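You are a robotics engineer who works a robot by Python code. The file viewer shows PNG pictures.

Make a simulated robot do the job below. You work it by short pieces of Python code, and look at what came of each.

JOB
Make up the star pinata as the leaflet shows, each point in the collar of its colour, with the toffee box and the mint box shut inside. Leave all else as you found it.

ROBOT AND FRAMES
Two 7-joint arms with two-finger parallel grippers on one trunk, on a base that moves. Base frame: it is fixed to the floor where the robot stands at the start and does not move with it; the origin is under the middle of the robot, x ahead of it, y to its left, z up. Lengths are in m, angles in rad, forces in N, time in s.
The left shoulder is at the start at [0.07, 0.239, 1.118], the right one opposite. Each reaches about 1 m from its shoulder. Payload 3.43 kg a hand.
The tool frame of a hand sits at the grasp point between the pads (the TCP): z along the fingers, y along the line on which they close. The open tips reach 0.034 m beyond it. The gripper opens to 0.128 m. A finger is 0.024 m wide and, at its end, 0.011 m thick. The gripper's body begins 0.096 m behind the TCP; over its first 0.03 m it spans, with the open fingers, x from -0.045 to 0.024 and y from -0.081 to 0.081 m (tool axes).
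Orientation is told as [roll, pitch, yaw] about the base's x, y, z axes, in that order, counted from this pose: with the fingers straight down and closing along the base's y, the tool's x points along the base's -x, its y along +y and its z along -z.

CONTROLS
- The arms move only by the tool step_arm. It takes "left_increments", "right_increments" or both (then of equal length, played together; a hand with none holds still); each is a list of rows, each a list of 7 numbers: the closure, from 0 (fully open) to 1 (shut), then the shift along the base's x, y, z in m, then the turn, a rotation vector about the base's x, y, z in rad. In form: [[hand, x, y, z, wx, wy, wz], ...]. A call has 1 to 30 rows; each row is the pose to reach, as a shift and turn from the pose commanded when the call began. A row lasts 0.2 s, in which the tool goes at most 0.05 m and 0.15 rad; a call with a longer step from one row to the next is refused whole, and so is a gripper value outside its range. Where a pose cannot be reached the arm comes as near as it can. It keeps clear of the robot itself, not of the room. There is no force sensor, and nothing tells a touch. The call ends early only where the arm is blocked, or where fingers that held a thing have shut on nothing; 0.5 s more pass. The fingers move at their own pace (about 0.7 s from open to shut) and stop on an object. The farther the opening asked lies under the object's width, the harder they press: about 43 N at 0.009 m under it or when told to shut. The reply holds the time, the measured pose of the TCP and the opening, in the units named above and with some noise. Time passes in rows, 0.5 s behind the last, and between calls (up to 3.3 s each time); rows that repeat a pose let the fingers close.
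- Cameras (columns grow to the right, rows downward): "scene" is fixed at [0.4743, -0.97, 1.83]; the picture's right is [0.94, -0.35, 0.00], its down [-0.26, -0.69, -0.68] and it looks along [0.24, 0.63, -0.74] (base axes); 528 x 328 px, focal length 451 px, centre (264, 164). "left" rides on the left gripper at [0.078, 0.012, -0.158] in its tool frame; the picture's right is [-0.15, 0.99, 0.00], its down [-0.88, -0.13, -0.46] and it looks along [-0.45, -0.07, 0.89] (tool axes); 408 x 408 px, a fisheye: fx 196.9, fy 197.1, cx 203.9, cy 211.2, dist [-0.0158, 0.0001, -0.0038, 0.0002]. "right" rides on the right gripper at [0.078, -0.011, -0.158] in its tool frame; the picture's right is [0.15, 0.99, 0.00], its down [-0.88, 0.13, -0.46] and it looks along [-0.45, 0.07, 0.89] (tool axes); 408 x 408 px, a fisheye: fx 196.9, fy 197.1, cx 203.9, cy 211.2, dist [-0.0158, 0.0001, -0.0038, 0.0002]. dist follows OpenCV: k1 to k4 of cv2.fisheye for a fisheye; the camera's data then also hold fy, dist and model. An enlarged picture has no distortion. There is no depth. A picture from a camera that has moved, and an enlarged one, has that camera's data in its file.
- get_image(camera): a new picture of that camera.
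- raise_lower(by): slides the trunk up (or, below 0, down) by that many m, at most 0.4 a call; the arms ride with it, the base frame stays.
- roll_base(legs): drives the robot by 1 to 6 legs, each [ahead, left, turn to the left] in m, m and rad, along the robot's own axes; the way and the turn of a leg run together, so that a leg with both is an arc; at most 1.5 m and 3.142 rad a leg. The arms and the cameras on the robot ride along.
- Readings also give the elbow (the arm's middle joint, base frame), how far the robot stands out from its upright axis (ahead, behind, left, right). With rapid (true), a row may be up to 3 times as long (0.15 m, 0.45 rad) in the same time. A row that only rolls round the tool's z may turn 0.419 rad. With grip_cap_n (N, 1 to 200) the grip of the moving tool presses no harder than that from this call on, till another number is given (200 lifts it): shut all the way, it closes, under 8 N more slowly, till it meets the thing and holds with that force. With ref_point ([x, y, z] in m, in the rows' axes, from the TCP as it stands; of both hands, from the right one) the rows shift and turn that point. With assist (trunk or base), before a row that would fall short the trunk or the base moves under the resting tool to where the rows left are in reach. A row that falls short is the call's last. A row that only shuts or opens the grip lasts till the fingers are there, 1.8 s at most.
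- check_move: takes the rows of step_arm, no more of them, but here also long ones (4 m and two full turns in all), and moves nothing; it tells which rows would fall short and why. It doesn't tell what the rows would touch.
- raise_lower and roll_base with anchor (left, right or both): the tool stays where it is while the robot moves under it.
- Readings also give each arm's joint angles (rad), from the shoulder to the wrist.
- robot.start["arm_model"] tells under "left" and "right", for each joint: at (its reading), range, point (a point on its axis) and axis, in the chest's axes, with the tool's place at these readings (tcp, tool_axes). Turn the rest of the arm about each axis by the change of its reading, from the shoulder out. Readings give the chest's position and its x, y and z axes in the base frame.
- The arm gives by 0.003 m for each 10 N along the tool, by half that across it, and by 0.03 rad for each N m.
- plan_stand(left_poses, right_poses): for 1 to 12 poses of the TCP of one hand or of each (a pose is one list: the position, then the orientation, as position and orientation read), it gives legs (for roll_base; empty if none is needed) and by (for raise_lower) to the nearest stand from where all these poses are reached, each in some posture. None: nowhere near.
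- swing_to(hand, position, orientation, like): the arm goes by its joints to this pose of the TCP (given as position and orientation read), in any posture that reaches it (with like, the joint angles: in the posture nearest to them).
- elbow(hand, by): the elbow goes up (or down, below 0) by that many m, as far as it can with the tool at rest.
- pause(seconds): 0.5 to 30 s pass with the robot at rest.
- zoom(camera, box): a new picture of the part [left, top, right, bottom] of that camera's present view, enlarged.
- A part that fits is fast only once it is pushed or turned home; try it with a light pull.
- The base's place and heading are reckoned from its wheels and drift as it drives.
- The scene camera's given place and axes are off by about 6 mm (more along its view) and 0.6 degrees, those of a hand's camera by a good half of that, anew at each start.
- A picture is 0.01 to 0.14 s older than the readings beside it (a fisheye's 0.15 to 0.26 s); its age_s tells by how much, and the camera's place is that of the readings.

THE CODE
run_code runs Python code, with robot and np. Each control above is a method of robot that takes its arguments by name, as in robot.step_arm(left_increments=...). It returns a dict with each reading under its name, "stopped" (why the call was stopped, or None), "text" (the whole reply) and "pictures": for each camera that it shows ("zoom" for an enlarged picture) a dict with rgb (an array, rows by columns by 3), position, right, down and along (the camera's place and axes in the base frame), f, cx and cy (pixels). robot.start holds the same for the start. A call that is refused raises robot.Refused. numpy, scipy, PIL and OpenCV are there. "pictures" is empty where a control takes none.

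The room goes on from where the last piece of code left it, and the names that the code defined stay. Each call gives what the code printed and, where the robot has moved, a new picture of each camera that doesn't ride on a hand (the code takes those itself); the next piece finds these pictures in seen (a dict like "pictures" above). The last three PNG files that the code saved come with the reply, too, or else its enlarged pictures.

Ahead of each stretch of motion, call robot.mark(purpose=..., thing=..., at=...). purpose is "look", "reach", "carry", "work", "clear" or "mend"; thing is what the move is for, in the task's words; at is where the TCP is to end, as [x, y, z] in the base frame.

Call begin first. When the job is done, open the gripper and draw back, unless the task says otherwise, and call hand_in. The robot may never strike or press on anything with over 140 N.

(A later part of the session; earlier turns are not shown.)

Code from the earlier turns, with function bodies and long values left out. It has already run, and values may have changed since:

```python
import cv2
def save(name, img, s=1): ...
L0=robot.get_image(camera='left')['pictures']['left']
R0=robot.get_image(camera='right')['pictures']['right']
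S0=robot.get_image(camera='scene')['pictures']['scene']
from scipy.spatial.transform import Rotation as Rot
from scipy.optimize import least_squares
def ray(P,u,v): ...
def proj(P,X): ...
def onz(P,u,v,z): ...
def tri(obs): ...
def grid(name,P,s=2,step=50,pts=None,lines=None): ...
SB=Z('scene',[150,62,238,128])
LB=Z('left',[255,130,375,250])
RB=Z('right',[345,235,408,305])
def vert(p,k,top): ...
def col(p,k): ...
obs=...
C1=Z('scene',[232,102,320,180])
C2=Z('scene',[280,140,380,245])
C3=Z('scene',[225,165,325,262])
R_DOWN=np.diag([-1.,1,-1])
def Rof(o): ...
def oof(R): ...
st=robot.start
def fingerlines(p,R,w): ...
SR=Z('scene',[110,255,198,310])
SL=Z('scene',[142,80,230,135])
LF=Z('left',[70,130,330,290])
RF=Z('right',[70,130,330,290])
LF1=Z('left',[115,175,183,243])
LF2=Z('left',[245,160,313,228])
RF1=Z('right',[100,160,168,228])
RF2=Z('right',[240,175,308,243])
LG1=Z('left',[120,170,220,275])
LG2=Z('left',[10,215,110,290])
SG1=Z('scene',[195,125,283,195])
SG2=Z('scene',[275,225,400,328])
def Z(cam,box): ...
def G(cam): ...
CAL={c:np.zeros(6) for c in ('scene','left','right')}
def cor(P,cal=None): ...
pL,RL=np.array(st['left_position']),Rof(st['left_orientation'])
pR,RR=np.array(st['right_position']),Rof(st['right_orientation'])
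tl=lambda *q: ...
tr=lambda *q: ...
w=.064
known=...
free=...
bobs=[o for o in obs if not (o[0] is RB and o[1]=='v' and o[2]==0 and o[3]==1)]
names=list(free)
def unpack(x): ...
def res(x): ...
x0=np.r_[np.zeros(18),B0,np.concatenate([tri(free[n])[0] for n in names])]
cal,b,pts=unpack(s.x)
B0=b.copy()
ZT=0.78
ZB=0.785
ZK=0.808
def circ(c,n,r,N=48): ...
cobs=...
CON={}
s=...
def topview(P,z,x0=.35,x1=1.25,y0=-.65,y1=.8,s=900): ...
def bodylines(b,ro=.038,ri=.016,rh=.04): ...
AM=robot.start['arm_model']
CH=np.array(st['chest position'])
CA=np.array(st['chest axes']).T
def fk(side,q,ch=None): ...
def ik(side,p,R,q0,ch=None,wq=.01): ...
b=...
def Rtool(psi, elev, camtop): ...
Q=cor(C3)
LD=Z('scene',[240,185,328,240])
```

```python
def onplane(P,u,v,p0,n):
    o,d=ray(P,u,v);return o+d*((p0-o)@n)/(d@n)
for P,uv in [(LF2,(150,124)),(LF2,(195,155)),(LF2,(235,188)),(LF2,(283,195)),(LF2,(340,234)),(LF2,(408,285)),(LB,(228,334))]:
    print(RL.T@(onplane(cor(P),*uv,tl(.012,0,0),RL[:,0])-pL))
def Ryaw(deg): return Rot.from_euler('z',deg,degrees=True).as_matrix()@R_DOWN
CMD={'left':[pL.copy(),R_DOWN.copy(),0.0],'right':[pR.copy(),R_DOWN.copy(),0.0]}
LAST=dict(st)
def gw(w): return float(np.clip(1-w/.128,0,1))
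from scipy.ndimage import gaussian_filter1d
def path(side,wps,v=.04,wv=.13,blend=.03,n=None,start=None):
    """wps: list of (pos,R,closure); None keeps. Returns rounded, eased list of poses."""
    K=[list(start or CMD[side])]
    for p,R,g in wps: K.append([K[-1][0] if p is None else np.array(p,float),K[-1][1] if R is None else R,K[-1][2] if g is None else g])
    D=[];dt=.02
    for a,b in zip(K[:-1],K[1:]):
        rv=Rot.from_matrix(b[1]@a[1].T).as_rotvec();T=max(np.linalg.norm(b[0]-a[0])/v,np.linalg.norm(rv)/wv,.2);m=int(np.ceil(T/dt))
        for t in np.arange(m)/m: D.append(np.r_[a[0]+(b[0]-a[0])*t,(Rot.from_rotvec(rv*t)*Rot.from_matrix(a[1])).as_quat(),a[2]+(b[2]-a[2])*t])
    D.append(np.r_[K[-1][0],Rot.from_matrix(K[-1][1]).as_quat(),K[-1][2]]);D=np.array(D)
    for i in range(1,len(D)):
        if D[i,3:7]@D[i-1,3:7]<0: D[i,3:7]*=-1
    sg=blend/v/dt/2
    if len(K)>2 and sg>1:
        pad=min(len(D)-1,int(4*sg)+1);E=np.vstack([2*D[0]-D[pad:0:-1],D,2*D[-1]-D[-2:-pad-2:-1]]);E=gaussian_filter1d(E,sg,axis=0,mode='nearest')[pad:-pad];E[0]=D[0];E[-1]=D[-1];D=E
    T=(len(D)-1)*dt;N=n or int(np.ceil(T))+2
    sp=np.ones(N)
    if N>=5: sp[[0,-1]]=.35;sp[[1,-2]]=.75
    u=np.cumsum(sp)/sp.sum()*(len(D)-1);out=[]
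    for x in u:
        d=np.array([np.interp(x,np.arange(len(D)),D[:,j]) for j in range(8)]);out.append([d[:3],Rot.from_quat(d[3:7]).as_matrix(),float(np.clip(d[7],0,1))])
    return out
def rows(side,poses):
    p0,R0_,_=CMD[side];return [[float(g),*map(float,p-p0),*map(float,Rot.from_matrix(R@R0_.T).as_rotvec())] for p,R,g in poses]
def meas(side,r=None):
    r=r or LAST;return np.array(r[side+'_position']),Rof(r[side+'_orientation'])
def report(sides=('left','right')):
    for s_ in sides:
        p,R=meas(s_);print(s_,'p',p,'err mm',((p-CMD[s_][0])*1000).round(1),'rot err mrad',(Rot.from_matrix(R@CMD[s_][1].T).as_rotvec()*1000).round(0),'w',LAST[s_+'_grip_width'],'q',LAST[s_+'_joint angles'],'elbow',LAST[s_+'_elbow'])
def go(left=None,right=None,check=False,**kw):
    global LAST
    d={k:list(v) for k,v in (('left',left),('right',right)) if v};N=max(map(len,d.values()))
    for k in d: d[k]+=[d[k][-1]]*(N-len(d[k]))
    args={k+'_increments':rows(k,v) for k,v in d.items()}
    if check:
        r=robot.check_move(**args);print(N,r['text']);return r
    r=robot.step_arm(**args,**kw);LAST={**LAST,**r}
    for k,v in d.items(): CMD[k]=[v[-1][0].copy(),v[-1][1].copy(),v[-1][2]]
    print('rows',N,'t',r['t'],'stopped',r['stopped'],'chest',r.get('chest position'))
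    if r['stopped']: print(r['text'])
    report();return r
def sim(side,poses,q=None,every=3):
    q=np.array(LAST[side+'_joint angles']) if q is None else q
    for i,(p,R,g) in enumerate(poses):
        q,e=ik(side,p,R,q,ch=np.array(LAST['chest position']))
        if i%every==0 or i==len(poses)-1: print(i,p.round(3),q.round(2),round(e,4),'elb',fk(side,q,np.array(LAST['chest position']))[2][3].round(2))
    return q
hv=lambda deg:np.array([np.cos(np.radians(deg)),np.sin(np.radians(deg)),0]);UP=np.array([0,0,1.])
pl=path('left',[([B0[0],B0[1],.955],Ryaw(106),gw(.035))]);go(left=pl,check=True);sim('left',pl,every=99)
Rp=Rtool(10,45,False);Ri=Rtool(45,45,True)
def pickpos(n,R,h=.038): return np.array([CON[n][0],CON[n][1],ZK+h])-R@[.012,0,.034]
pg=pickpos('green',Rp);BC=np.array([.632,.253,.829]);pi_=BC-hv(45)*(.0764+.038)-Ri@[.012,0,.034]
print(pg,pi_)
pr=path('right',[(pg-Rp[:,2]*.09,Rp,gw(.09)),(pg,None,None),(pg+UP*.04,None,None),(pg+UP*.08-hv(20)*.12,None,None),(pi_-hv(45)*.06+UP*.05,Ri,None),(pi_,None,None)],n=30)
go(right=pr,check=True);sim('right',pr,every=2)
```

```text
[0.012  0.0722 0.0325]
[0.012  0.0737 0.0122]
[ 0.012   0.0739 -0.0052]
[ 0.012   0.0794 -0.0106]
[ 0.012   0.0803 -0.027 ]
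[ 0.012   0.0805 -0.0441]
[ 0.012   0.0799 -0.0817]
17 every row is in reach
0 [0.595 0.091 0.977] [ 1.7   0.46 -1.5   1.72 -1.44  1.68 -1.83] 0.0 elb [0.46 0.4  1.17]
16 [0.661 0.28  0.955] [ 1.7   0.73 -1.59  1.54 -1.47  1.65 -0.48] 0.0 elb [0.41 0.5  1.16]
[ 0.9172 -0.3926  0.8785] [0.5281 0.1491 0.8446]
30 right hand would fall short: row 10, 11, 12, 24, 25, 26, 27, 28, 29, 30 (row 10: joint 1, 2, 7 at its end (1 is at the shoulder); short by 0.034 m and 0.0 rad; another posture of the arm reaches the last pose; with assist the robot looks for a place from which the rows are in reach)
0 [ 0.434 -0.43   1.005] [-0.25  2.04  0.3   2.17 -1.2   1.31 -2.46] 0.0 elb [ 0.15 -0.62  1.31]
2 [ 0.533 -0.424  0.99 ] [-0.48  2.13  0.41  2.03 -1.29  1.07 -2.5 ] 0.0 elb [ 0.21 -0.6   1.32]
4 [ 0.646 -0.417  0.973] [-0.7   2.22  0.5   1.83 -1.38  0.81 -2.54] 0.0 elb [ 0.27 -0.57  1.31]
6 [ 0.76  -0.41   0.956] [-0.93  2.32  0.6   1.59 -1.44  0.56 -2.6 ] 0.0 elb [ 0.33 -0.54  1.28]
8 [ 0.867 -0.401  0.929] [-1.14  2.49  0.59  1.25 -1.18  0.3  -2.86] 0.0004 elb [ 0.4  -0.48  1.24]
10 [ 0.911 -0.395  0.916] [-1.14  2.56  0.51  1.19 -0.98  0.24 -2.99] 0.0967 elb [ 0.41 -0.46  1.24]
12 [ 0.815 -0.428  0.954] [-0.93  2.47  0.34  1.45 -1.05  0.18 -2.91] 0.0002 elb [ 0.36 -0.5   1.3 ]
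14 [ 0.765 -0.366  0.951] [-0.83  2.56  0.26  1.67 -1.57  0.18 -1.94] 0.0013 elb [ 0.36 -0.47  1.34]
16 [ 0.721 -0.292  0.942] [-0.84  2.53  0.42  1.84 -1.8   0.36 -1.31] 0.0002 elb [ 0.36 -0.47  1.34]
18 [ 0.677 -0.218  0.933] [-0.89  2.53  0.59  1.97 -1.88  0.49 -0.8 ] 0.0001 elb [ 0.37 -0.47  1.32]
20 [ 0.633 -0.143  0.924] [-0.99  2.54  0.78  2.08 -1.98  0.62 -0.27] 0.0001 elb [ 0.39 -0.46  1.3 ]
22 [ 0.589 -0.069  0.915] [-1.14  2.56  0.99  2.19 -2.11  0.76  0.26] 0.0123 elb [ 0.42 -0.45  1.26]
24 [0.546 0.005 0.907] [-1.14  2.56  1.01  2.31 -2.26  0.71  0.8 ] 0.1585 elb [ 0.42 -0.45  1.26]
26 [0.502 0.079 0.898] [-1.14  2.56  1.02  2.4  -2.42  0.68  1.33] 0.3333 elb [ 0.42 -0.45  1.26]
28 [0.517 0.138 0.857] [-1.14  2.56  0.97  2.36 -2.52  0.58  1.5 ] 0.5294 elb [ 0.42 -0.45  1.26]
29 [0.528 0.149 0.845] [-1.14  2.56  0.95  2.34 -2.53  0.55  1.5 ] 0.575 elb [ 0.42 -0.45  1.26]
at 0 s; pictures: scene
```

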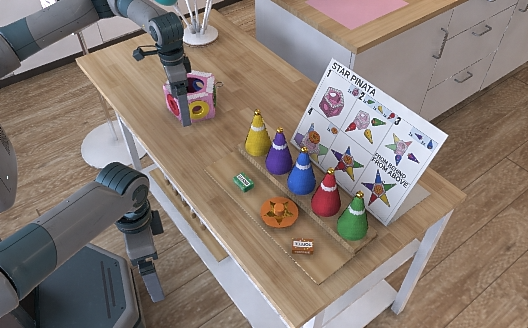

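```python
def ikE(side,p,R,q0,ez):
    rg=np.array(AM[side]['range']);ch=np.array(LAST['chest position'])
    def f(q):
        a,b,P=fk(side,q,ch);return np.r_[(a-p)*3,Rot.from_matrix(b@R.T).as_rotvec(),.3*(P[3][2]-ez)]
    s=least_squares(f,q0,bounds=(rg[:,0]+.01,rg[:,1]-.01));return s.x,np.linalg.norm(s.fun[:6]),fk(side,s.x,ch)[2][3]
for ez in (.95,1.0,1.05,1.1,1.15):
    print('ez',ez)
    for nm,p,R,q0 in [('pre',pg-Rp[:,2]*.12,Rp,[1.4,.8,1.4,1.2,1.5,.8,-1.5]),('green',pg,Rp,[1.4,.8,1.4,1.2,1.5,.8,-1.5]),('green2',pg,Rp,[1.4,.8,1.4,1.2,1.5,.8,1.5]),('green3',pg,Rp,[1.4,.8,-1.4,1.2,-1.5,.8,-1.5]),('yel',pickpos('yellow',Rp),Rp,[1.4,.8,-1.4,1.2,-1.5,.8,-1.5]),('ins',pi_,Ri,[1.4,.3,-1.4,1.2,-1.5,.8,1])]:
        q,e,el=ikE('right',p,R,q0,ez);print(nm,q.round(2),round(e,4),el.round(2))
```

```text
ez 0.95
pre [ 1.18 -0.13  0.83  1.4   2.85  1.67  2.25] 0.0007 [ 0.47 -0.21  0.97]
green [ 1.2  -0.07  0.89  0.96  2.85  1.29  2.29] 0.0009 [ 0.48 -0.24  0.98]
green2 [ 1.2  -0.07  0.89  0.96  2.85  1.29  2.29] 0.0009 [ 0.48 -0.24  0.98]
green3 [ 1.31  0.67 -1.21  0.99 -1.96  0.83 -2.99] 0.0125 [ 0.42 -0.48  1.04]
yel [ 1.12  0.27 -1.09  1.59 -2.65  1.42 -2.24] 0.0 [ 0.46 -0.33  0.95]
ins [ 1.16  0.21 -1.46  2.09 -2.59  1.37  1.03] 0.0 [ 0.46 -0.3   0.95]
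ez 1.0
pre [ 1.25 -0.18  0.97  1.4   2.74  1.63  2.14] 0.0 [ 0.48 -0.19  1.  ]
green [ 1.25 -0.11  1.05  0.96  2.73  1.26  2.21] 0.0 [ 0.48 -0.22  1.  ]
green2 [ 1.25 -0.11  1.05  0.96  2.73  1.26  2.21] 0.0 [ 0.48 -0.22  1.  ]
green3 [ 1.34  0.67 -1.28  0.98 -1.91  0.81 -2.99] 0.0076 [ 0.42 -0.48  1.05]
yel [ 1.26  0.32 -1.31  1.59 -2.54  1.32 -2.08] 0.0 [ 0.47 -0.34  1.  ]
ins [ 1.29  0.22 -1.6   2.09 -2.56  1.28  1.17] 0.0 [ 0.48 -0.3   1.  ]
ez 1.05
pre [ 1.38 -0.25  1.22  1.4   2.55  1.54  1.98] 0.0 [ 0.49 -0.16  1.05]
green [ 1.4  -0.16  1.42  0.96  2.47  1.16  2.03] 0.0 [ 0.49 -0.21  1.05]
green2 [ 1.4  -0.16  1.42  0.96  2.47  1.16  2.03] 0.0 [ 0.49 -0.21  1.05]
green3 [ 1.38  0.67 -1.38  0.96 -1.84  0.77 -2.99] 0.0017 [ 0.42 -0.48  1.06]
yel [ 1.4   0.34 -1.51  1.59 -2.45  1.22 -1.94] 0.0 [ 0.48 -0.35  1.05]
ins [ 1.42  0.2  -1.73  2.09 -2.55  1.19  1.31] 0.0 [ 0.49 -0.29  1.05]
ez 1.1
pre [ 1.52 -0.28  1.45  1.4   2.39  1.44  1.85] 0.0 [ 0.49 -0.15  1.1 ]
green [ 1.54 -0.15  1.76  0.96  2.23  1.03  1.89] 0.0 [ 0.5  -0.21  1.1 ]
green2 [ 1.54 -0.15  1.76  0.96  2.23  1.03  1.89] 0.0 [ 0.5  -0.21  1.1 ]
green3 [ 1.54  0.67 -1.74  0.96 -1.61  0.62 -2.96] 0.0 [ 0.42 -0.48  1.1 ]
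yel [ 1.54  0.34 -1.72  1.59 -2.37  1.11 -1.81] 0.0 [ 0.49 -0.35  1.1 ]
ins [ 1.55  0.17 -1.87  2.09 -2.55  1.1   1.46] 0.0 [ 0.5  -0.28  1.1 ]
ez 1.15
pre [ 1.66 -0.28  1.68  1.4   2.25  1.32  1.73] 0.0 [ 0.49 -0.15  1.15]
green [ 1.68 -0.1   2.11  0.96  1.98  0.87  1.77] 0.0 [ 0.5  -0.22  1.15]
green2 [ 1.68 -0.1   2.11  0.96  1.98  0.87  1.77] 0.0 [ 0.5  -0.22  1.15]
green3 [ 1.69  0.63 -2.13  0.96 -1.31  0.46 -2.99] 0.0011 [ 0.43 -0.47  1.14]
yel [ 1.67  0.3  -1.93  1.59 -2.31  1.   -1.68] 0.0 [ 0.49 -0.34  1.15]
ins [ 1.68  0.13 -2.    2.09 -2.57  1.01  1.61] 0.0 [ 0.5  -0.26  1.15]
at 0 s; pictures: none, as the robot has not moved
```

```python
for psi in (20,28,35):
    Rp=Rtool(psi,45,False)
    for ez in (1.02,1.1,1.16):
        for nm in ('green','red'):
            q,e,el=ikE('right',pickpos(nm,Rp),Rp,[1.4,.8,-1.4,1.2,-1.5,.8,-1.5],ez);print(psi,ez,nm,q.round(2),round(e,4),el.round(2))
Rp=Rtool(28,45,False);pg=pickpos('green',Rp)
pre=pg-Rp[:,2]*.14
qpre,e,el=ikE('right',pre,Rp,[1.4,.8,-1.4,1.2,-1.5,.8,-1.5],1.12);print(pre,qpre,e,el)
q0=np.array(LAST['right_joint angles'])
for t in np.linspace(0,1,11):
    a,b,P=fk('right',q0+(qpre-q0)*t);print(round(t,1),a.round(3),b[:,2].round(2),'elb',P[3].round(2),'wr',P[5].round(2))
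for psi in (30,45,60,75):
    Ri=Rtool(psi,45,True);p=BC-hv(psi)*(.0764+.038)-Ri@[.012,0,.034]
    for back in (0,.08):
        q,e,el=ikE('right',p-hv(psi)*back+UP*back,Ri,[1.4,.3,-1.4,1.2,-1.5,.8,1],1.1);print(psi,back,q.round(2),round(e,4),el.round(2))
```

```text
20 1.02 green [ 1.56  0.73 -1.8   1.08 -1.61  0.55 -2.99] 0.1143 [ 0.41 -0.5   1.11]
20 1.02 red [ 1.26  0.66 -1.17  1.19 -1.98  0.89 -2.99] 0.0004 [ 0.41 -0.48  1.02]
20 1.1 green [ 1.59  0.72 -1.86  1.08 -1.58  0.53 -2.99] 0.114 [ 0.41 -0.5   1.11]
20 1.1 red [ 1.53  0.69 -1.71  1.19 -1.72  0.63 -2.89] 0.0 [ 0.42 -0.49  1.1 ]
20 1.16 green [ 1.61  0.72 -1.9   1.08 -1.55  0.51 -2.99] 0.114 [ 0.41 -0.5   1.12]
20 1.16 red [ 1.74  0.63 -2.14  1.19 -1.45  0.42 -2.88] 0.0 [ 0.43 -0.47  1.16]
28 1.02 green [ 1.63  0.75 -1.94  1.16 -1.6   0.46 -2.99] 0.2139 [ 0.41 -0.51  1.12]
28 1.02 red [ 1.57  0.71 -1.79  1.23 -1.63  0.57 -2.99] 0.0732 [ 0.42 -0.5   1.11]
28 1.1 green [ 1.64  0.74 -1.97  1.16 -1.58  0.44 -2.99] 0.2138 [ 0.41 -0.51  1.13]
28 1.1 red [ 1.61  0.7  -1.87  1.23 -1.59  0.53 -2.99] 0.0724 [ 0.42 -0.49  1.12]
28 1.16 green [ 1.65  0.74 -2.    1.17 -1.56  0.43 -2.99] 0.2138 [ 0.41 -0.51  1.13]
28 1.16 red [ 1.64  0.69 -1.93  1.23 -1.55  0.5  -2.99] 0.0724 [ 0.42 -0.49  1.13]
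35 1.02 green [ 1.69  0.75 -2.07  1.23 -1.59  0.36 -2.99] 0.3008 [ 0.4  -0.51  1.14]
35 1.02 red [ 1.64  0.72 -1.94  1.29 -1.61  0.47 -2.99] 0.1626 [ 0.41 -0.5   1.13]
35 1.1 green [ 1.7   0.75 -2.1   1.23 -1.58  0.35 -2.99] 0.3007 [ 0.4  -0.51  1.14]
35 1.1 red [ 1.66  0.71 -1.98  1.29 -1.58  0.44 -2.99] 0.1624 [ 0.41 -0.5   1.14]
35 1.16 green [ 1.71  0.75 -2.11  1.23 -1.57  0.34 -2.99] 0.3007 [ 0.4  -0.51  1.15]
35 1.16 red [ 1.68  0.71 -2.01  1.3  -1.56  0.43 -2.99] 0.1624 [ 0.41 -0.5   1.14]
[ 0.8314 -0.4437  0.9775] [ 1.8148  0.9806 -1.9192  1.4446 -1.5851  0.6367 -2.992 ] 0.1823045145412707 [ 0.3293 -0.5787  1.171 ]
0.0 [ 0.411 -0.43   1.011] [ 0.  0. -1.] elb [ 0.14 -0.62  1.3 ] wr [ 0.41 -0.43  1.25]
0.1 [ 0.432 -0.469  1.001] [ 0.12  0.1  -0.99] elb [ 0.1  -0.64  1.27] wr [ 0.4  -0.49  1.23]
0.2 [ 0.455 -0.5    0.982] [ 0.23  0.19 -0.95] elb [ 0.08 -0.66  1.22] wr [ 0.4  -0.54  1.21]
0.3 [ 0.483 -0.518  0.957] [ 0.33  0.26 -0.91] elb [ 0.08 -0.67  1.17] wr [ 0.41 -0.58  1.17]
0.4 [ 0.52  -0.522  0.929] [ 0.4   0.32 -0.86] elb [ 0.09 -0.67  1.13] wr [ 0.42 -0.6   1.13]
0.5 [ 0.564 -0.511  0.906] [ 0.46  0.35 -0.81] elb [ 0.12 -0.67  1.1 ] wr [ 0.46 -0.6   1.1 ]
0.6 [ 0.613 -0.491  0.89 ] [ 0.5   0.38 -0.78] elb [ 0.17 -0.66  1.08] wr [ 0.49 -0.58  1.07]
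0.7 [ 0.665 -0.464  0.887] [ 0.54  0.37 -0.75] elb [ 0.21 -0.64  1.08] wr [ 0.54 -0.55  1.06]
0.8 [ 0.717 -0.44   0.898] [ 0.58  0.35 -0.74] elb [ 0.26 -0.63  1.09] wr [ 0.58 -0.52  1.07]
0.9 [ 0.766 -0.423  0.926] [ 0.63  0.29 -0.72] elb [ 0.3  -0.6   1.12] wr [ 0.62 -0.49  1.09]
1.0 [ 0.812 -0.418  0.973] [ 0.7   0.21 -0.68] elb [ 0.33 -0.58  1.17] wr [ 0.65 -0.47  1.13]
30 0 [ 1.55 -0.02 -1.87  2.06 -2.53  1.4   1.76] 0.0 [ 0.5 -0.2  1.1]
30 0.08 [ 1.53  0.01 -1.63  2.34 -2.41  1.72  1.75] 0.0 [ 0.5  -0.21  1.1 ]
45 0 [ 1.55  0.17 -1.87  2.09 -2.55  1.1   1.46] 0.0 [ 0.5  -0.28  1.1 ]
45 0.08 [ 1.53  0.3  -1.62  2.38 -2.41  1.36  1.39] 0.0 [ 0.49 -0.34  1.1 ]
60 0 [ 1.55  0.32 -1.85  2.   -2.39  0.77  1.02] 0.0 [ 0.49 -0.34  1.1 ]
60 0.08 [ 1.53  0.52 -1.6   2.26 -2.21  0.98  0.87] 0.0 [ 0.46 -0.43  1.1 ]
75 0 [ 1.55  0.38 -1.83  1.82 -1.86  0.54  0.27] 0.0 [ 0.48 -0.37  1.1 ]
75 0.08 [ 1.52  0.6  -1.58  2.   -1.72  0.77  0.14] 0.0 [ 0.44 -0.45  1.1 ]
at 0 s; pictures: none, as the robot has not moved
```

```python
def boxl(p,R,lo,hi):
    c=np.array([[x,y,z] for x in (lo[0],hi[0]) for y in (lo[1],hi[1]) for z in (lo[2],hi[2])]);c=p+c@R.T
    return [c[[0,1,3,2,0]],c[[4,5,7,6,4]]]+[c[[i,i+4]] for i in range(4)]
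def handl(p,R,w): return boxl(p,R,[-.045,-.081,-.16],[.024,.081,-.096])+boxl(p,R,[-.012,w/2,-.096],[.012,w/2+.014,.034])+boxl(p,R,[-.012,-w/2-.014,-.096],[.012,-w/2,.034])
def conel(b,a,rb=.0405,peg=.02,rp=.016):
    # b base centre, a unit axis toward the tip
    return [circ(b,a,rb),circ(b+a*.134,a,.0085),circ(b-a*peg,a,rp),np.array([b-a*peg,b+a*.143])]
SV=Z('scene',[120,50,260,160]);ims=[]
for psi in (30,42):
    Ri=Rtool(psi,45,True);b=BC-hv(psi)*(.0764+.03);p=b-hv(psi)*.038-Ri@[.012,0,.034]
    ims.append(grid(None,cor(SV),lines=handl(p,Ri,.062)+conel(b,-hv(psi))+[circ(BC-hv(psi)*.0764,hv(psi),.041),circ(BC-hv(psi)*.0764,hv(psi),.017)]))
save('a.png',np.vstack(ims))
Rp=Rtool(-5,45,False);pg=pickpos('green',Rp)
pre=pg-Rp[:,2]*.16
qpre,e,el=ikE('right',pre,Rp,[1.4,.8,-1.4,1.2,-1.5,.8,-1.5],1.14);print(pre,qpre,e,el)
print(ikE('right',pg,Rp,qpre,1.1))
for t in np.linspace(0,1,11):
    a,b,P=fk('right',q0+(qpre-q0)*t);print(round(t,1),a.round(3),b[:,2].round(2),'elb',P[3].round(2),'wr',P[5].round(2))
```

```text
[ 0.8043 -0.3787  0.9917] [ 1.6471  0.9036 -1.5786  1.6041 -2.1231  1.0906 -2.2158] 7.240861041612004e-13 [ 0.3605 -0.5562  1.14  ]
(array([ 1.535 ,  0.6453, -1.7285,  1.0434, -2.0109,  0.7427, -2.3994]), np.float64(9.944338694495452e-11), array([ 0.4318, -0.4717,  1.1   ]))
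0.0 [ 0.411 -0.43   1.011] [ 0.  0. -1.] elb [ 0.14 -0.62  1.3 ] wr [ 0.41 -0.43  1.25]
0.1 [ 0.43  -0.476  1.001] [ 0.12  0.04 -0.99] elb [ 0.1  -0.64  1.26] wr [ 0.4  -0.49  1.24]
0.2 [ 0.449 -0.511  0.982] [ 0.22  0.08 -0.97] elb [ 0.09 -0.66  1.22] wr [ 0.4  -0.53  1.21]
0.3 [ 0.475 -0.532  0.957] [ 0.29  0.11 -0.95] elb [ 0.09 -0.67  1.17] wr [ 0.41 -0.56  1.18]
0.4 [ 0.509 -0.538  0.93 ] [ 0.36  0.13 -0.92] elb [ 0.1  -0.67  1.12] wr [ 0.42 -0.57  1.15]
0.5 [ 0.551 -0.528  0.907] [ 0.41  0.15 -0.9 ] elb [ 0.13 -0.66  1.09] wr [ 0.45 -0.56  1.12]
0.6 [ 0.6   -0.506  0.893] [ 0.45  0.14 -0.88] elb [ 0.18 -0.65  1.06] wr [ 0.49 -0.54  1.1 ]
0.7 [ 0.653 -0.476  0.893] [ 0.5   0.12 -0.86] elb [ 0.23 -0.64  1.06] wr [ 0.54 -0.5   1.1 ]
0.8 [ 0.707 -0.441  0.909] [ 0.56  0.08 -0.83] elb [ 0.28 -0.61  1.07] wr [ 0.58 -0.46  1.1 ]
0.9 [ 0.758 -0.408  0.941] [ 0.62  0.02 -0.78] elb [ 0.32 -0.59  1.1 ] wr [ 0.61 -0.41  1.13]
1.0 [ 0.804 -0.379  0.992] [ 0.7  -0.06 -0.71] elb [ 0.36 -0.56  1.14] wr [ 0.64 -0.36  1.16]
at 0 s; pictures: a.png
```

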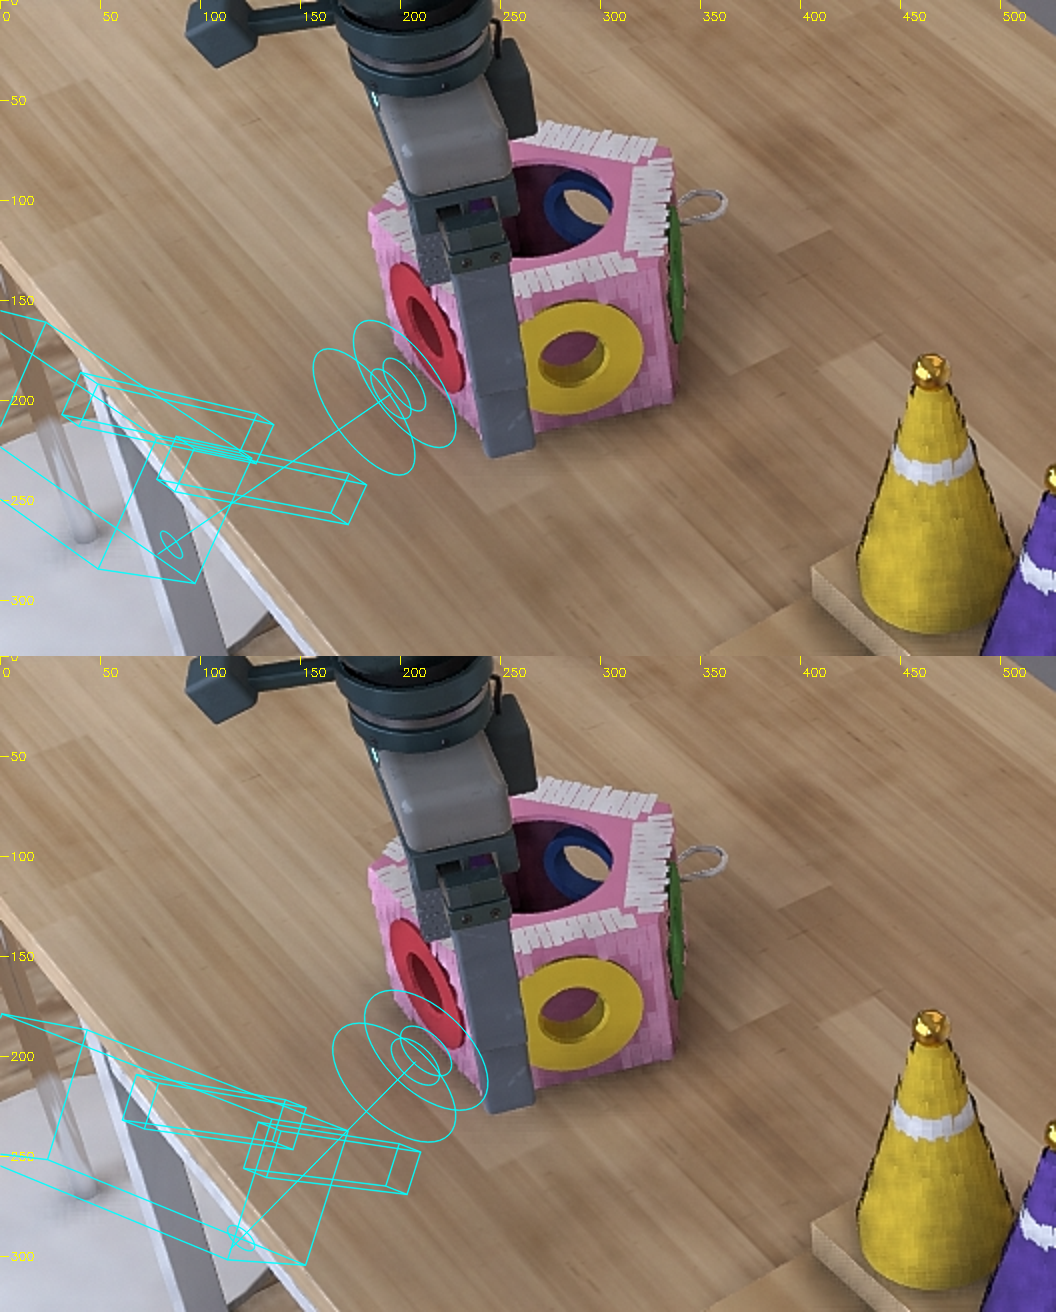

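```python
robot.mark(purpose='reach',thing='pinata body',at=[float(B0[0]),float(B0[1]),.85])
pl=path('left',[([B0[0],B0[1],.95],Ryaw(106),gw(.04))]);r=go(left=pl)
print(r['text'])
def ZA(cam,X,half):
    P=G(cam);c=proj(cor(P),X)[0];H,W=P['rgb'].shape[:2];hx=half;hy=half*H/W
    return Z(cam,[max(0,c[0]-hx),max(0,c[1]-hy),min(W,c[0]+hx),min(H,c[1]+hy)])
L1=ZA('left',[B0[0],B0[1],.86],90);S1=ZA('scene',[B0[0],B0[1],.85],55)
grid('a.png',cor(L1),s=3,lines=bodylines(B0,.041,.0175,.045));grid('b.png',cor(S1),lines=bodylines(B0,.041,.0175,.045)+fingerlines(*meas('left'),LAST['left_grip_width']))
```

```text
rows 17 t 4.9 stopped None chest [0.0035, -0.0, 1.1178]
left p [0.6599 0.2808 0.9522] err mm [-1.6  1.3  2.2] rot err mrad [-2.  3. -1.] w 0.0392 q [1.691, 0.742, -1.569, 1.56, -1.482, 1.651, -0.471] elbow [0.4071, 0.5032, 1.1615]
right p [ 0.4144 -0.4308  1.0079] err mm [-0.1  0.5 -0.3] rot err mrad [ 3.  2. -0.] w 0.1281 q [-0.192, 2.021, 0.278, 2.208, -1.175, 1.36, -2.44] elbow [0.1386, -0.6201, 1.3001]
t: 4.9
left_position: [0.6599, 0.2808, 0.9522]
left_orientation: [0.003, 0.001, 1.849]
left_grip_width: 0.0392
left_joint angles: [1.691, 0.742, -1.569, 1.56, -1.482, 1.651, -0.471]
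left_elbow: [0.4071, 0.5032, 1.1615]
right_position: [0.4144, -0.4308, 1.0079]
right_orientation: [0.003, 0.002, 0.0]
right_grip_width: 0.1281
right_joint angles: [-0.192, 2.021, 0.278, 2.208, -1.175, 1.36, -2.44]
right_elbow: [0.1386, -0.6201, 1.3001]
left joints allow a turn about the tool's z of: [2.443, -3.491]
trunk travel left (down, up): [-0.598, 0.342]
robot x, y, heading: [-0.0016, -0.0014, 0.001]
stands out: [0.73, 0.299, 0.578, 0.71]
chest position: [0.0035, -0.0, 1.1178]
chest axes: [[1.0, 0.0, -0.0034], [0.0, 1.0, 0.0006], [0.0034, -0.0006, 1.0]]
at 5 s; pictures: scene, a.png, b.png
```

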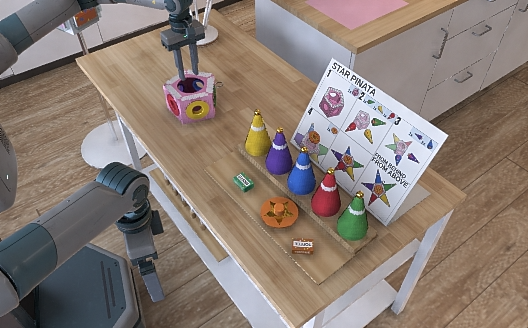

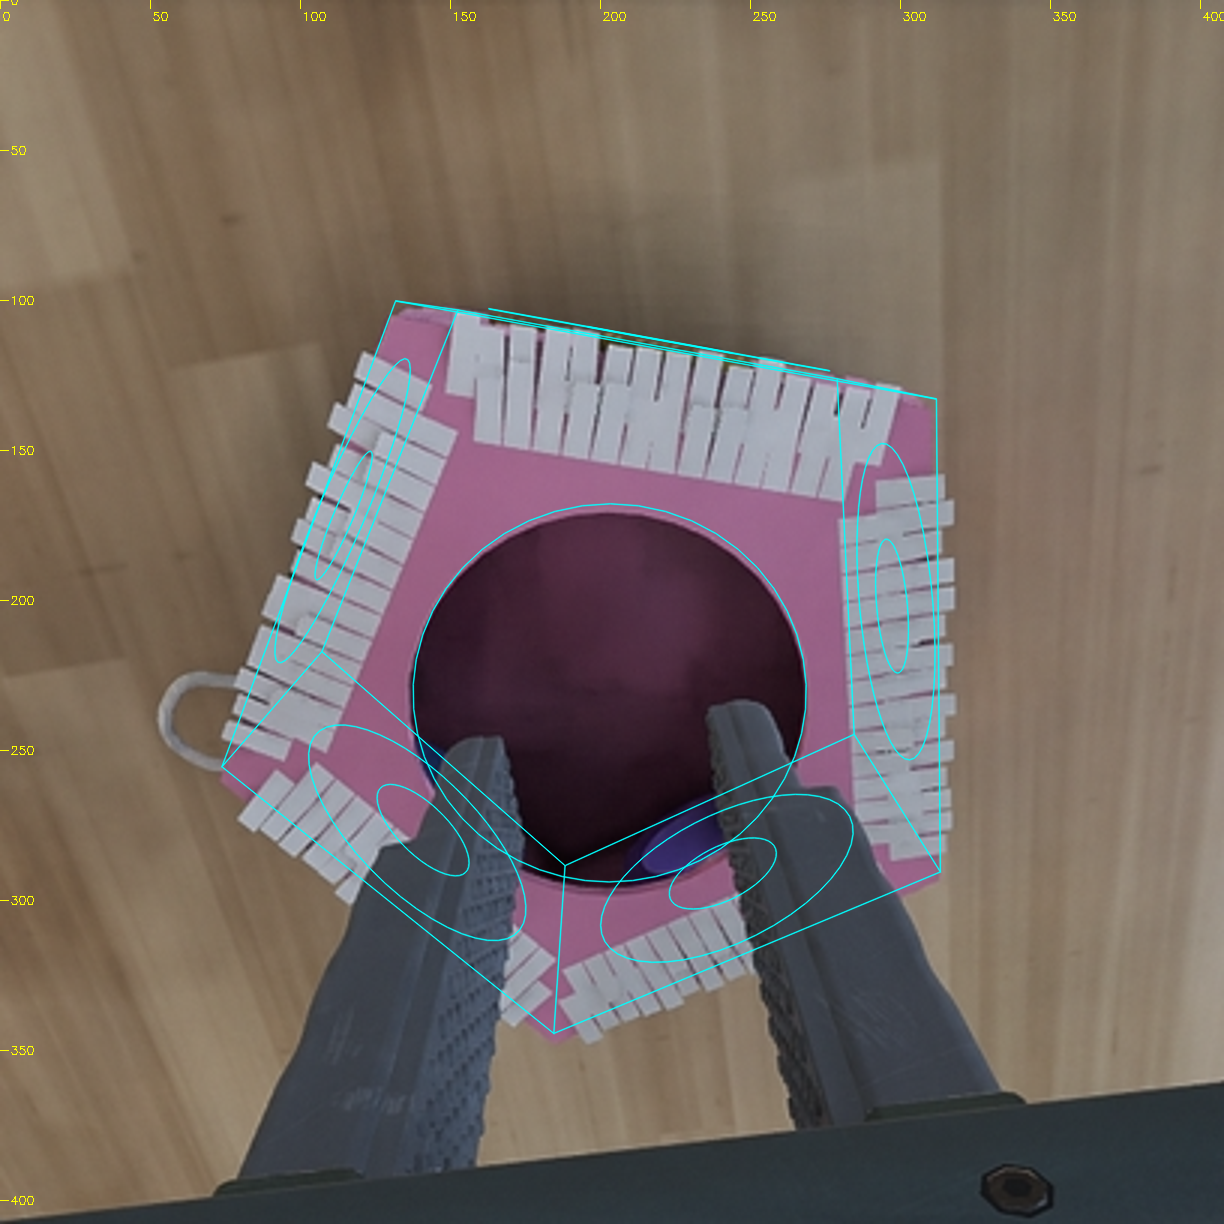

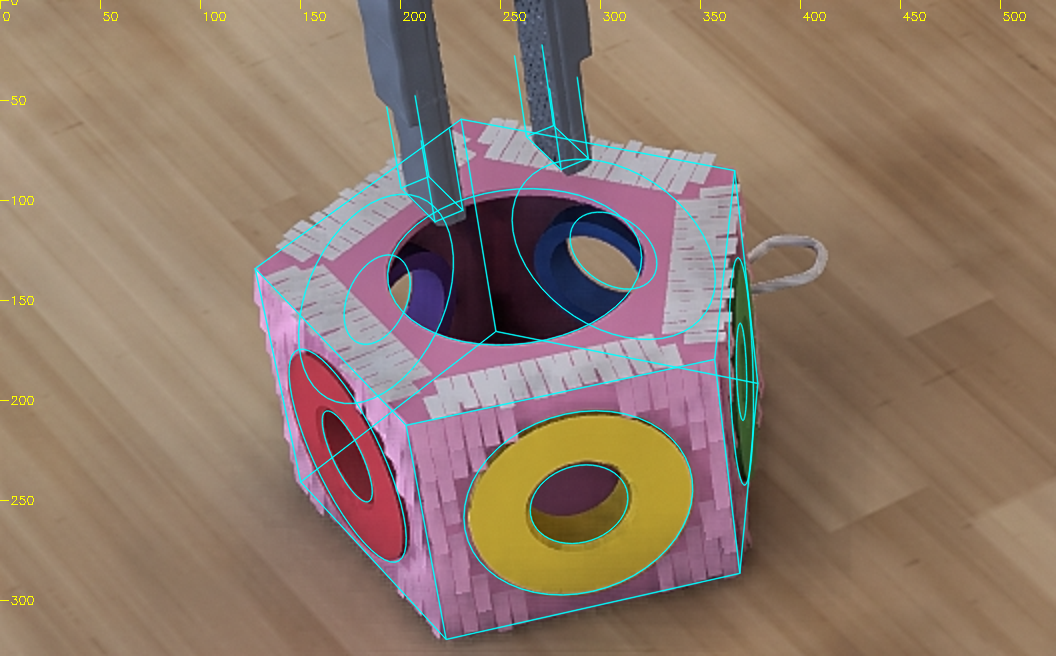

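```python
p1,R1=meas('left');w1=LAST['left_grip_width']/2
known+=[(L1,p1+R1@[.012,-w1,.034],167,245.5,1),(L1,p1+R1@[.012,w1,.034],235.5,236,1)]
bobs+=[(L1,'v',1,1,131.5,103.5),(L1,'v',0,1,311.5,135.5),(L1,'v',4,1,312.5,293),(L1,'v',3,1,184,348),(L1,'v',2,1,72.5,258.5)]*4
bobs+=[(S1,'c',0,0,173.8,227.8),(S1,'c',1,0,290,251.5),(S1,'v',0,1,203.5,213),(S1,'v',0,0,223,319)]
q=proj(cor(S1),[p1+R1@[.012,w1,.034],p1+R1@[.012,-w1,.034]]);print(q)
known+=[(S1,p1+R1@[.012,w1,.034],232.5,108.5,1.5),(S1,p1+R1@[.012,-w1,.034],282.5,88,1.5)]
s=least_squares(res,x0,x_scale=.01,loss='soft_l1');cal,b,pts=unpack(s.x)
print(cal,b,np.degrees(b[2]),pts,s.fun.round(1),sep='\n')
CAL.update(cal);B0=b.copy()
grid('a.png',cor(L1),s=3,lines=bodylines(B0,.041,.0175,.045));grid('b.png',cor(S1),lines=bodylines(B0,.041,.0175,.045)+fingerlines(*meas('left'),LAST['left_grip_width']))
```

```text
[[231.1941 104.8721]
 [280.2866  84.5303]]
{'scene': array([-0.0029,  0.0014,  0.0122, -0.001 , -0.0104, -0.0011]), 'left': array([-0.0017, -0.0003, -0.0001,  0.0006,  0.0014, -0.0013]), 'right': array([-0.0001, -0.0006,  0.0057, -0.0033,  0.0032, -0.0001])}
[0.6613 0.2811 3.428  0.0929 0.7799 0.8794 0.0764]
196.41197847057654
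{'A': array([ 0.6155, -0.02  ,  0.7846]), 'Kt': array([0.7394, 0.0184, 0.8087]), 'Kb': array([0.7395, 0.0179, 0.7856]), 'B': array([ 0.783 , -0.4987,  0.7841]), 'T': array([ 0.6862, -0.5763,  0.7794]), 't1': array([ 0.7658, -0.3658,  0.8125]), 't2': array([ 0.8201, -0.3841,  0.8056]), 't3': array([ 0.8078, -0.4119,  0.8016]), 't4': array([ 0.7543, -0.3922,  0.8054])}
[-0.2 -0.9  0.2 -0.1 -2.2  0.  -2.   1.1  0.5 -0.8  0.2  0.3 -0.  -0.4 -0.7  1.3  0.3  0.  -0.   0.2 -0.1 -0.3  0.2 -0.3  0.2  0.4  2.1  0.3  0.9
  0.4 -0.1 -1.2 -0.7 -1.1 -0.2 -0.  -0.  -0.3 -0.  -0.1  0.1 -0.1  0.4 -0.7  0.8  0.4 -0.4  0.9 -0.2 -0.2 -0.3 -0.  -0.1 -0.3 -0.6  0.8 -0.6  0.5
  0.4  3.8 -0.3  0.2  0.2  0.6  0.4 -0.4 -0.3 -1.6 -0.2  0.1  0.1  0.4 -0.3 -0.8 -1.6  0.2 -0.2  0.3  0.1 -0.4  0.9  0.4  0.7  0.8  1.4 -0.6  0.8
  0.1  0.7 -0.2  0.1  0.1  0.8 -0.1 -0.6  0.6  0.5  0.6  0.6 -0.4 -0.5 -0.1  0.2  0.2  0.4 -0.1 -0.1 -0.3 -0.3 -0.1 -0.1  0.1  0.1 -0.  -0.  -0.5
  0.2 -0.1 -0.3 -0.1 -0.1  0.1  0.1 -0.  -0.  -0.5  0.2 -0.1 -0.3 -0.1 -0.1  0.1  0.1 -0.  -0.  -0.5  0.2 -0.1 -0.3 -0.1 -0.1  0.1  0.1 -0.  -0.
 -0.5  0.2 -0.1 -0.1  0.2 -0.3  0.3 -0.3 -0.3 -0.   0.4 -0.5  0.5 -1.  -0.5  0.2  1.  -0.1 -1.  -0.1 -0.5 -0.1 -0.   0.1  0.2 -0.2 -0.  -0.2  1.6
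 -0.5  0.5 -0. ]
at 5 s; pictures: a.png, b.png
```

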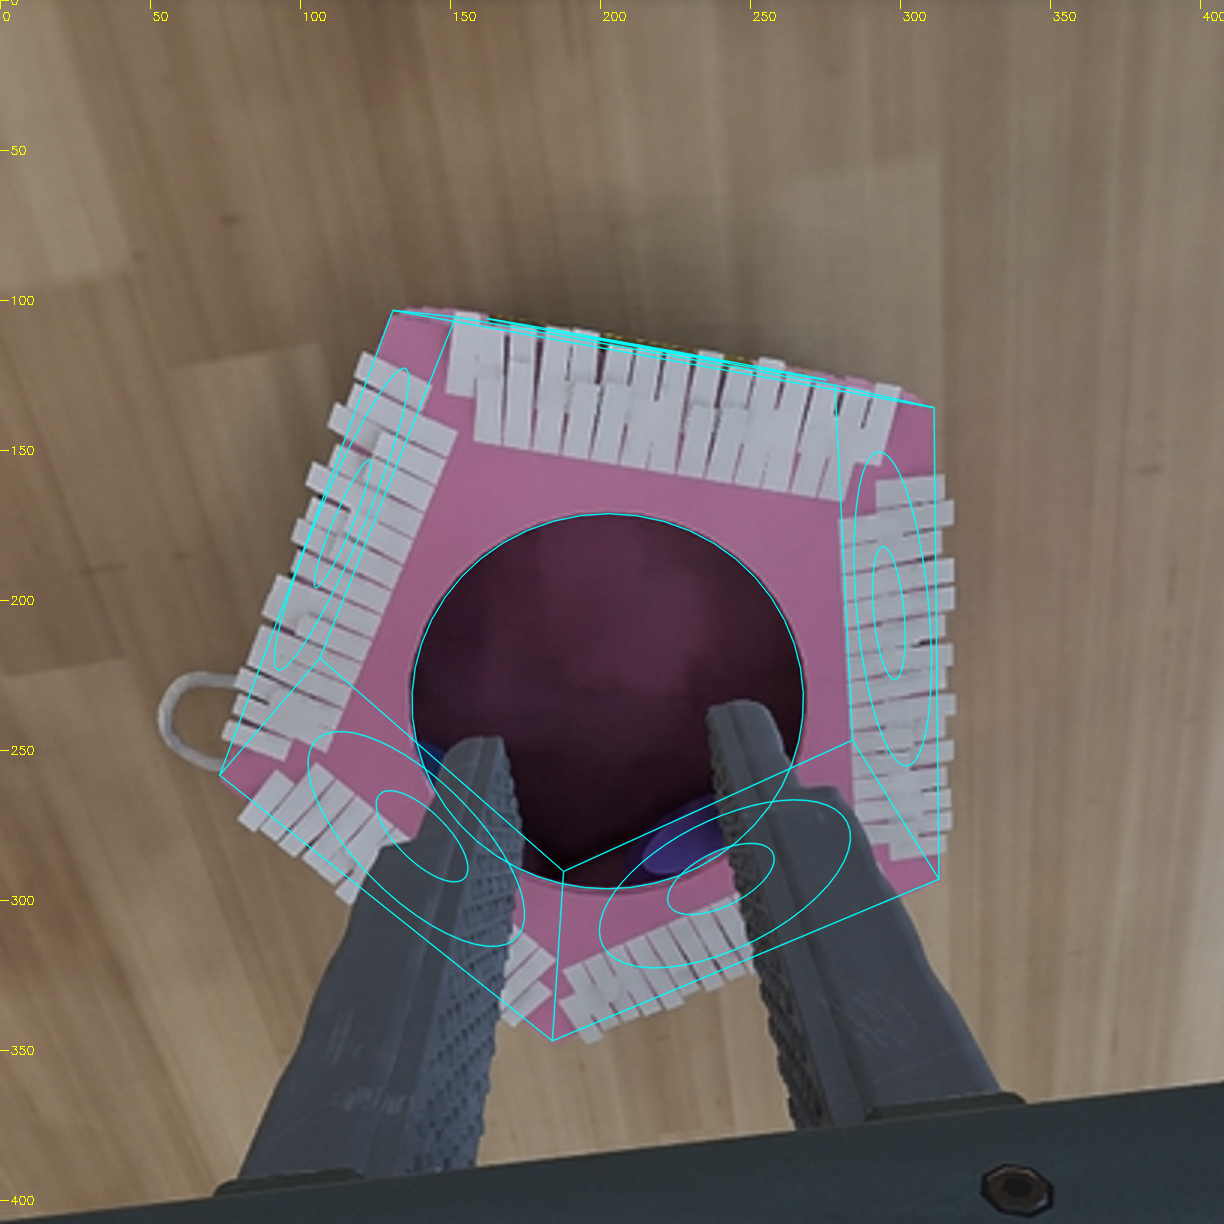

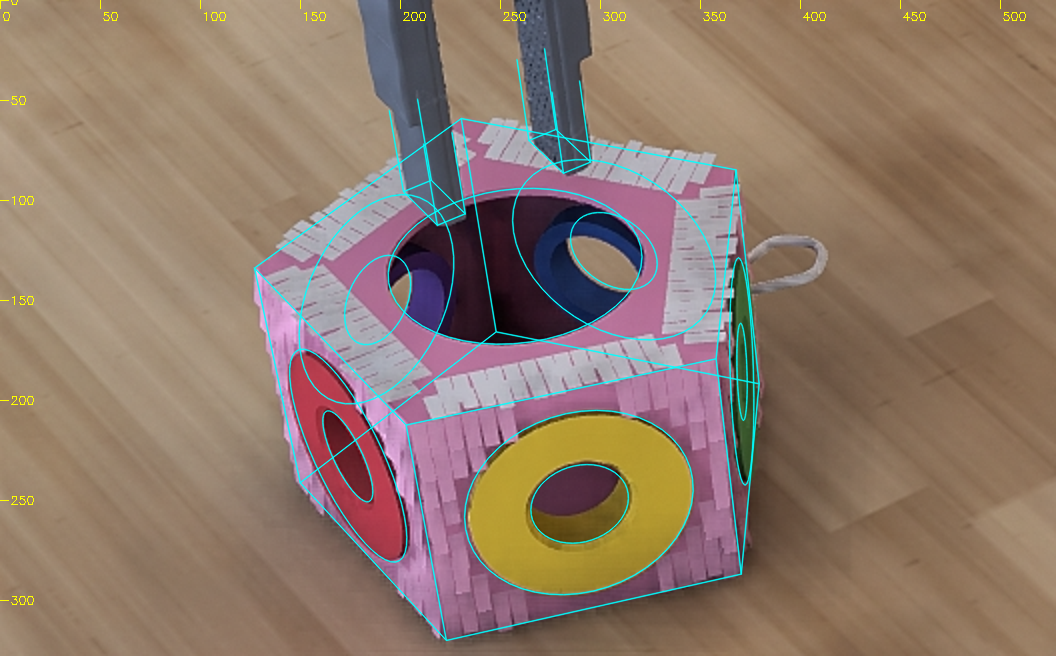

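```python
CMD['left'][0]=CMD['left'][0]+[-.0016,.0012,.002]
robot.mark(purpose='reach',thing='pinata body',at=[float(B0[0]),float(B0[1]),.84])
pl=path('left',[([B0[0],B0[1],.84],None,gw(.043))],v=.03)
pl+=[[pl[-1][0],pl[-1][1],gw(.063)]]
r=go(left=pl)
L2=ZA('left',[B0[0],B0[1],.88],150);S2=ZA('scene',[B0[0],B0[1],.85],55)
grid('a.png',cor(L2),s=2,lines=bodylines(B0,.041,.0175,.045));grid('b.png',cor(S2),lines=bodylines(B0,.041,.0175,.045))
```

```text
rows 7 t 11.2 stopped None chest [0.0034, -0.0014, 1.1137]
left p [0.662  0.2804 0.8424] err mm [ 0.7 -0.7  2.4] rot err mrad [-4.  2. -1.] w 0.0578 q [1.559, 0.745, -1.644, 1.564, -1.576, 1.485, -0.475] elbow [0.4057, 0.5051, 1.1134]
right p [ 0.4142 -0.4313  1.0083] err mm [-0.3  0.   0.1] rot err mrad [ 3.  2. -0.] w 0.1281 q [-0.19, 2.025, 0.279, 2.204, -1.168, 1.363, -2.443] elbow [0.1377, -0.6183, 1.301]
at 11 s; pictures: scene, a.png, b.png
```

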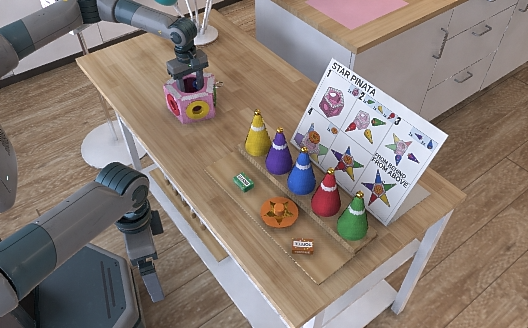

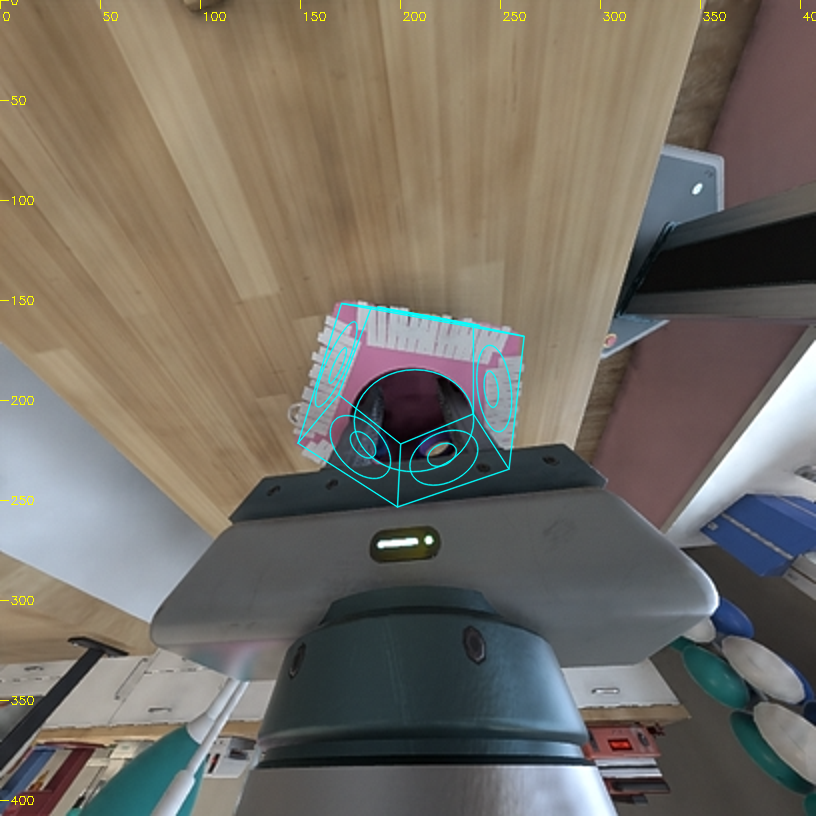

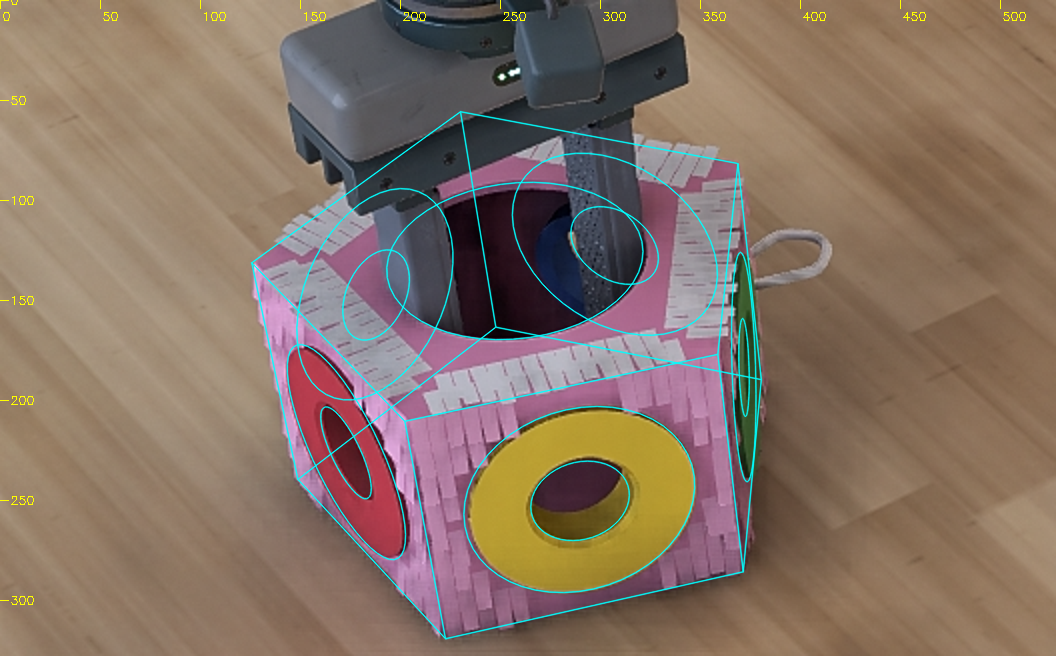

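```python
PSI=42;BC=np.array([.632,.253,.8297]);YAW0=106+(PSI+180)-(np.degrees(B0[2])+144);print(YAW0)
robot.mark(purpose='work',thing='pinata body',at=[.632,.253,.842])
pl=path('left',[([B0[0],B0[1],.846],None,gw(.067)),([BC[0],BC[1],.846],Ryaw(YAW0),None),([BC[0],BC[1],.8415],None,None)],blend=.02)
r=go(left=pl)
Bn=B0.copy();Bn[:2]=BC[:2];Bn[2]=np.radians(PSI+180-144)
L2=ZA('left',[BC[0],BC[1],.88],110);S2=ZA('scene',[BC[0],BC[1],.85],55)
grid('a.png',cor(L2),s=3,lines=bodylines(Bn,.041,.0175,.045));grid('b.png',cor(S2),lines=bodylines(Bn,.041,.0175,.045))
```

```text
-12.411978470576514
rows 19 t 15.4 stopped None chest [0.0024, -0.0011, 1.1161]
left p [0.6324 0.2523 0.8422] err mm [ 0.4 -0.7  0.7] rot err mrad [1. 2. 2.] w 0.059 q [1.553, 0.745, -1.641, 1.689, -1.595, 1.492, -2.409] elbow [0.4051, 0.5041, 1.1067]
right p [ 0.4142 -0.4313  1.0081] err mm [-0.3  0.  -0.1] rot err mrad [ 3.  2. -0.] w 0.1281 q [-0.19, 2.023, 0.279, 2.206, -1.169, 1.363, -2.442] elbow [0.1377, -0.6183, 1.301]
at 15 s; pictures: scene, a.png, b.png
```

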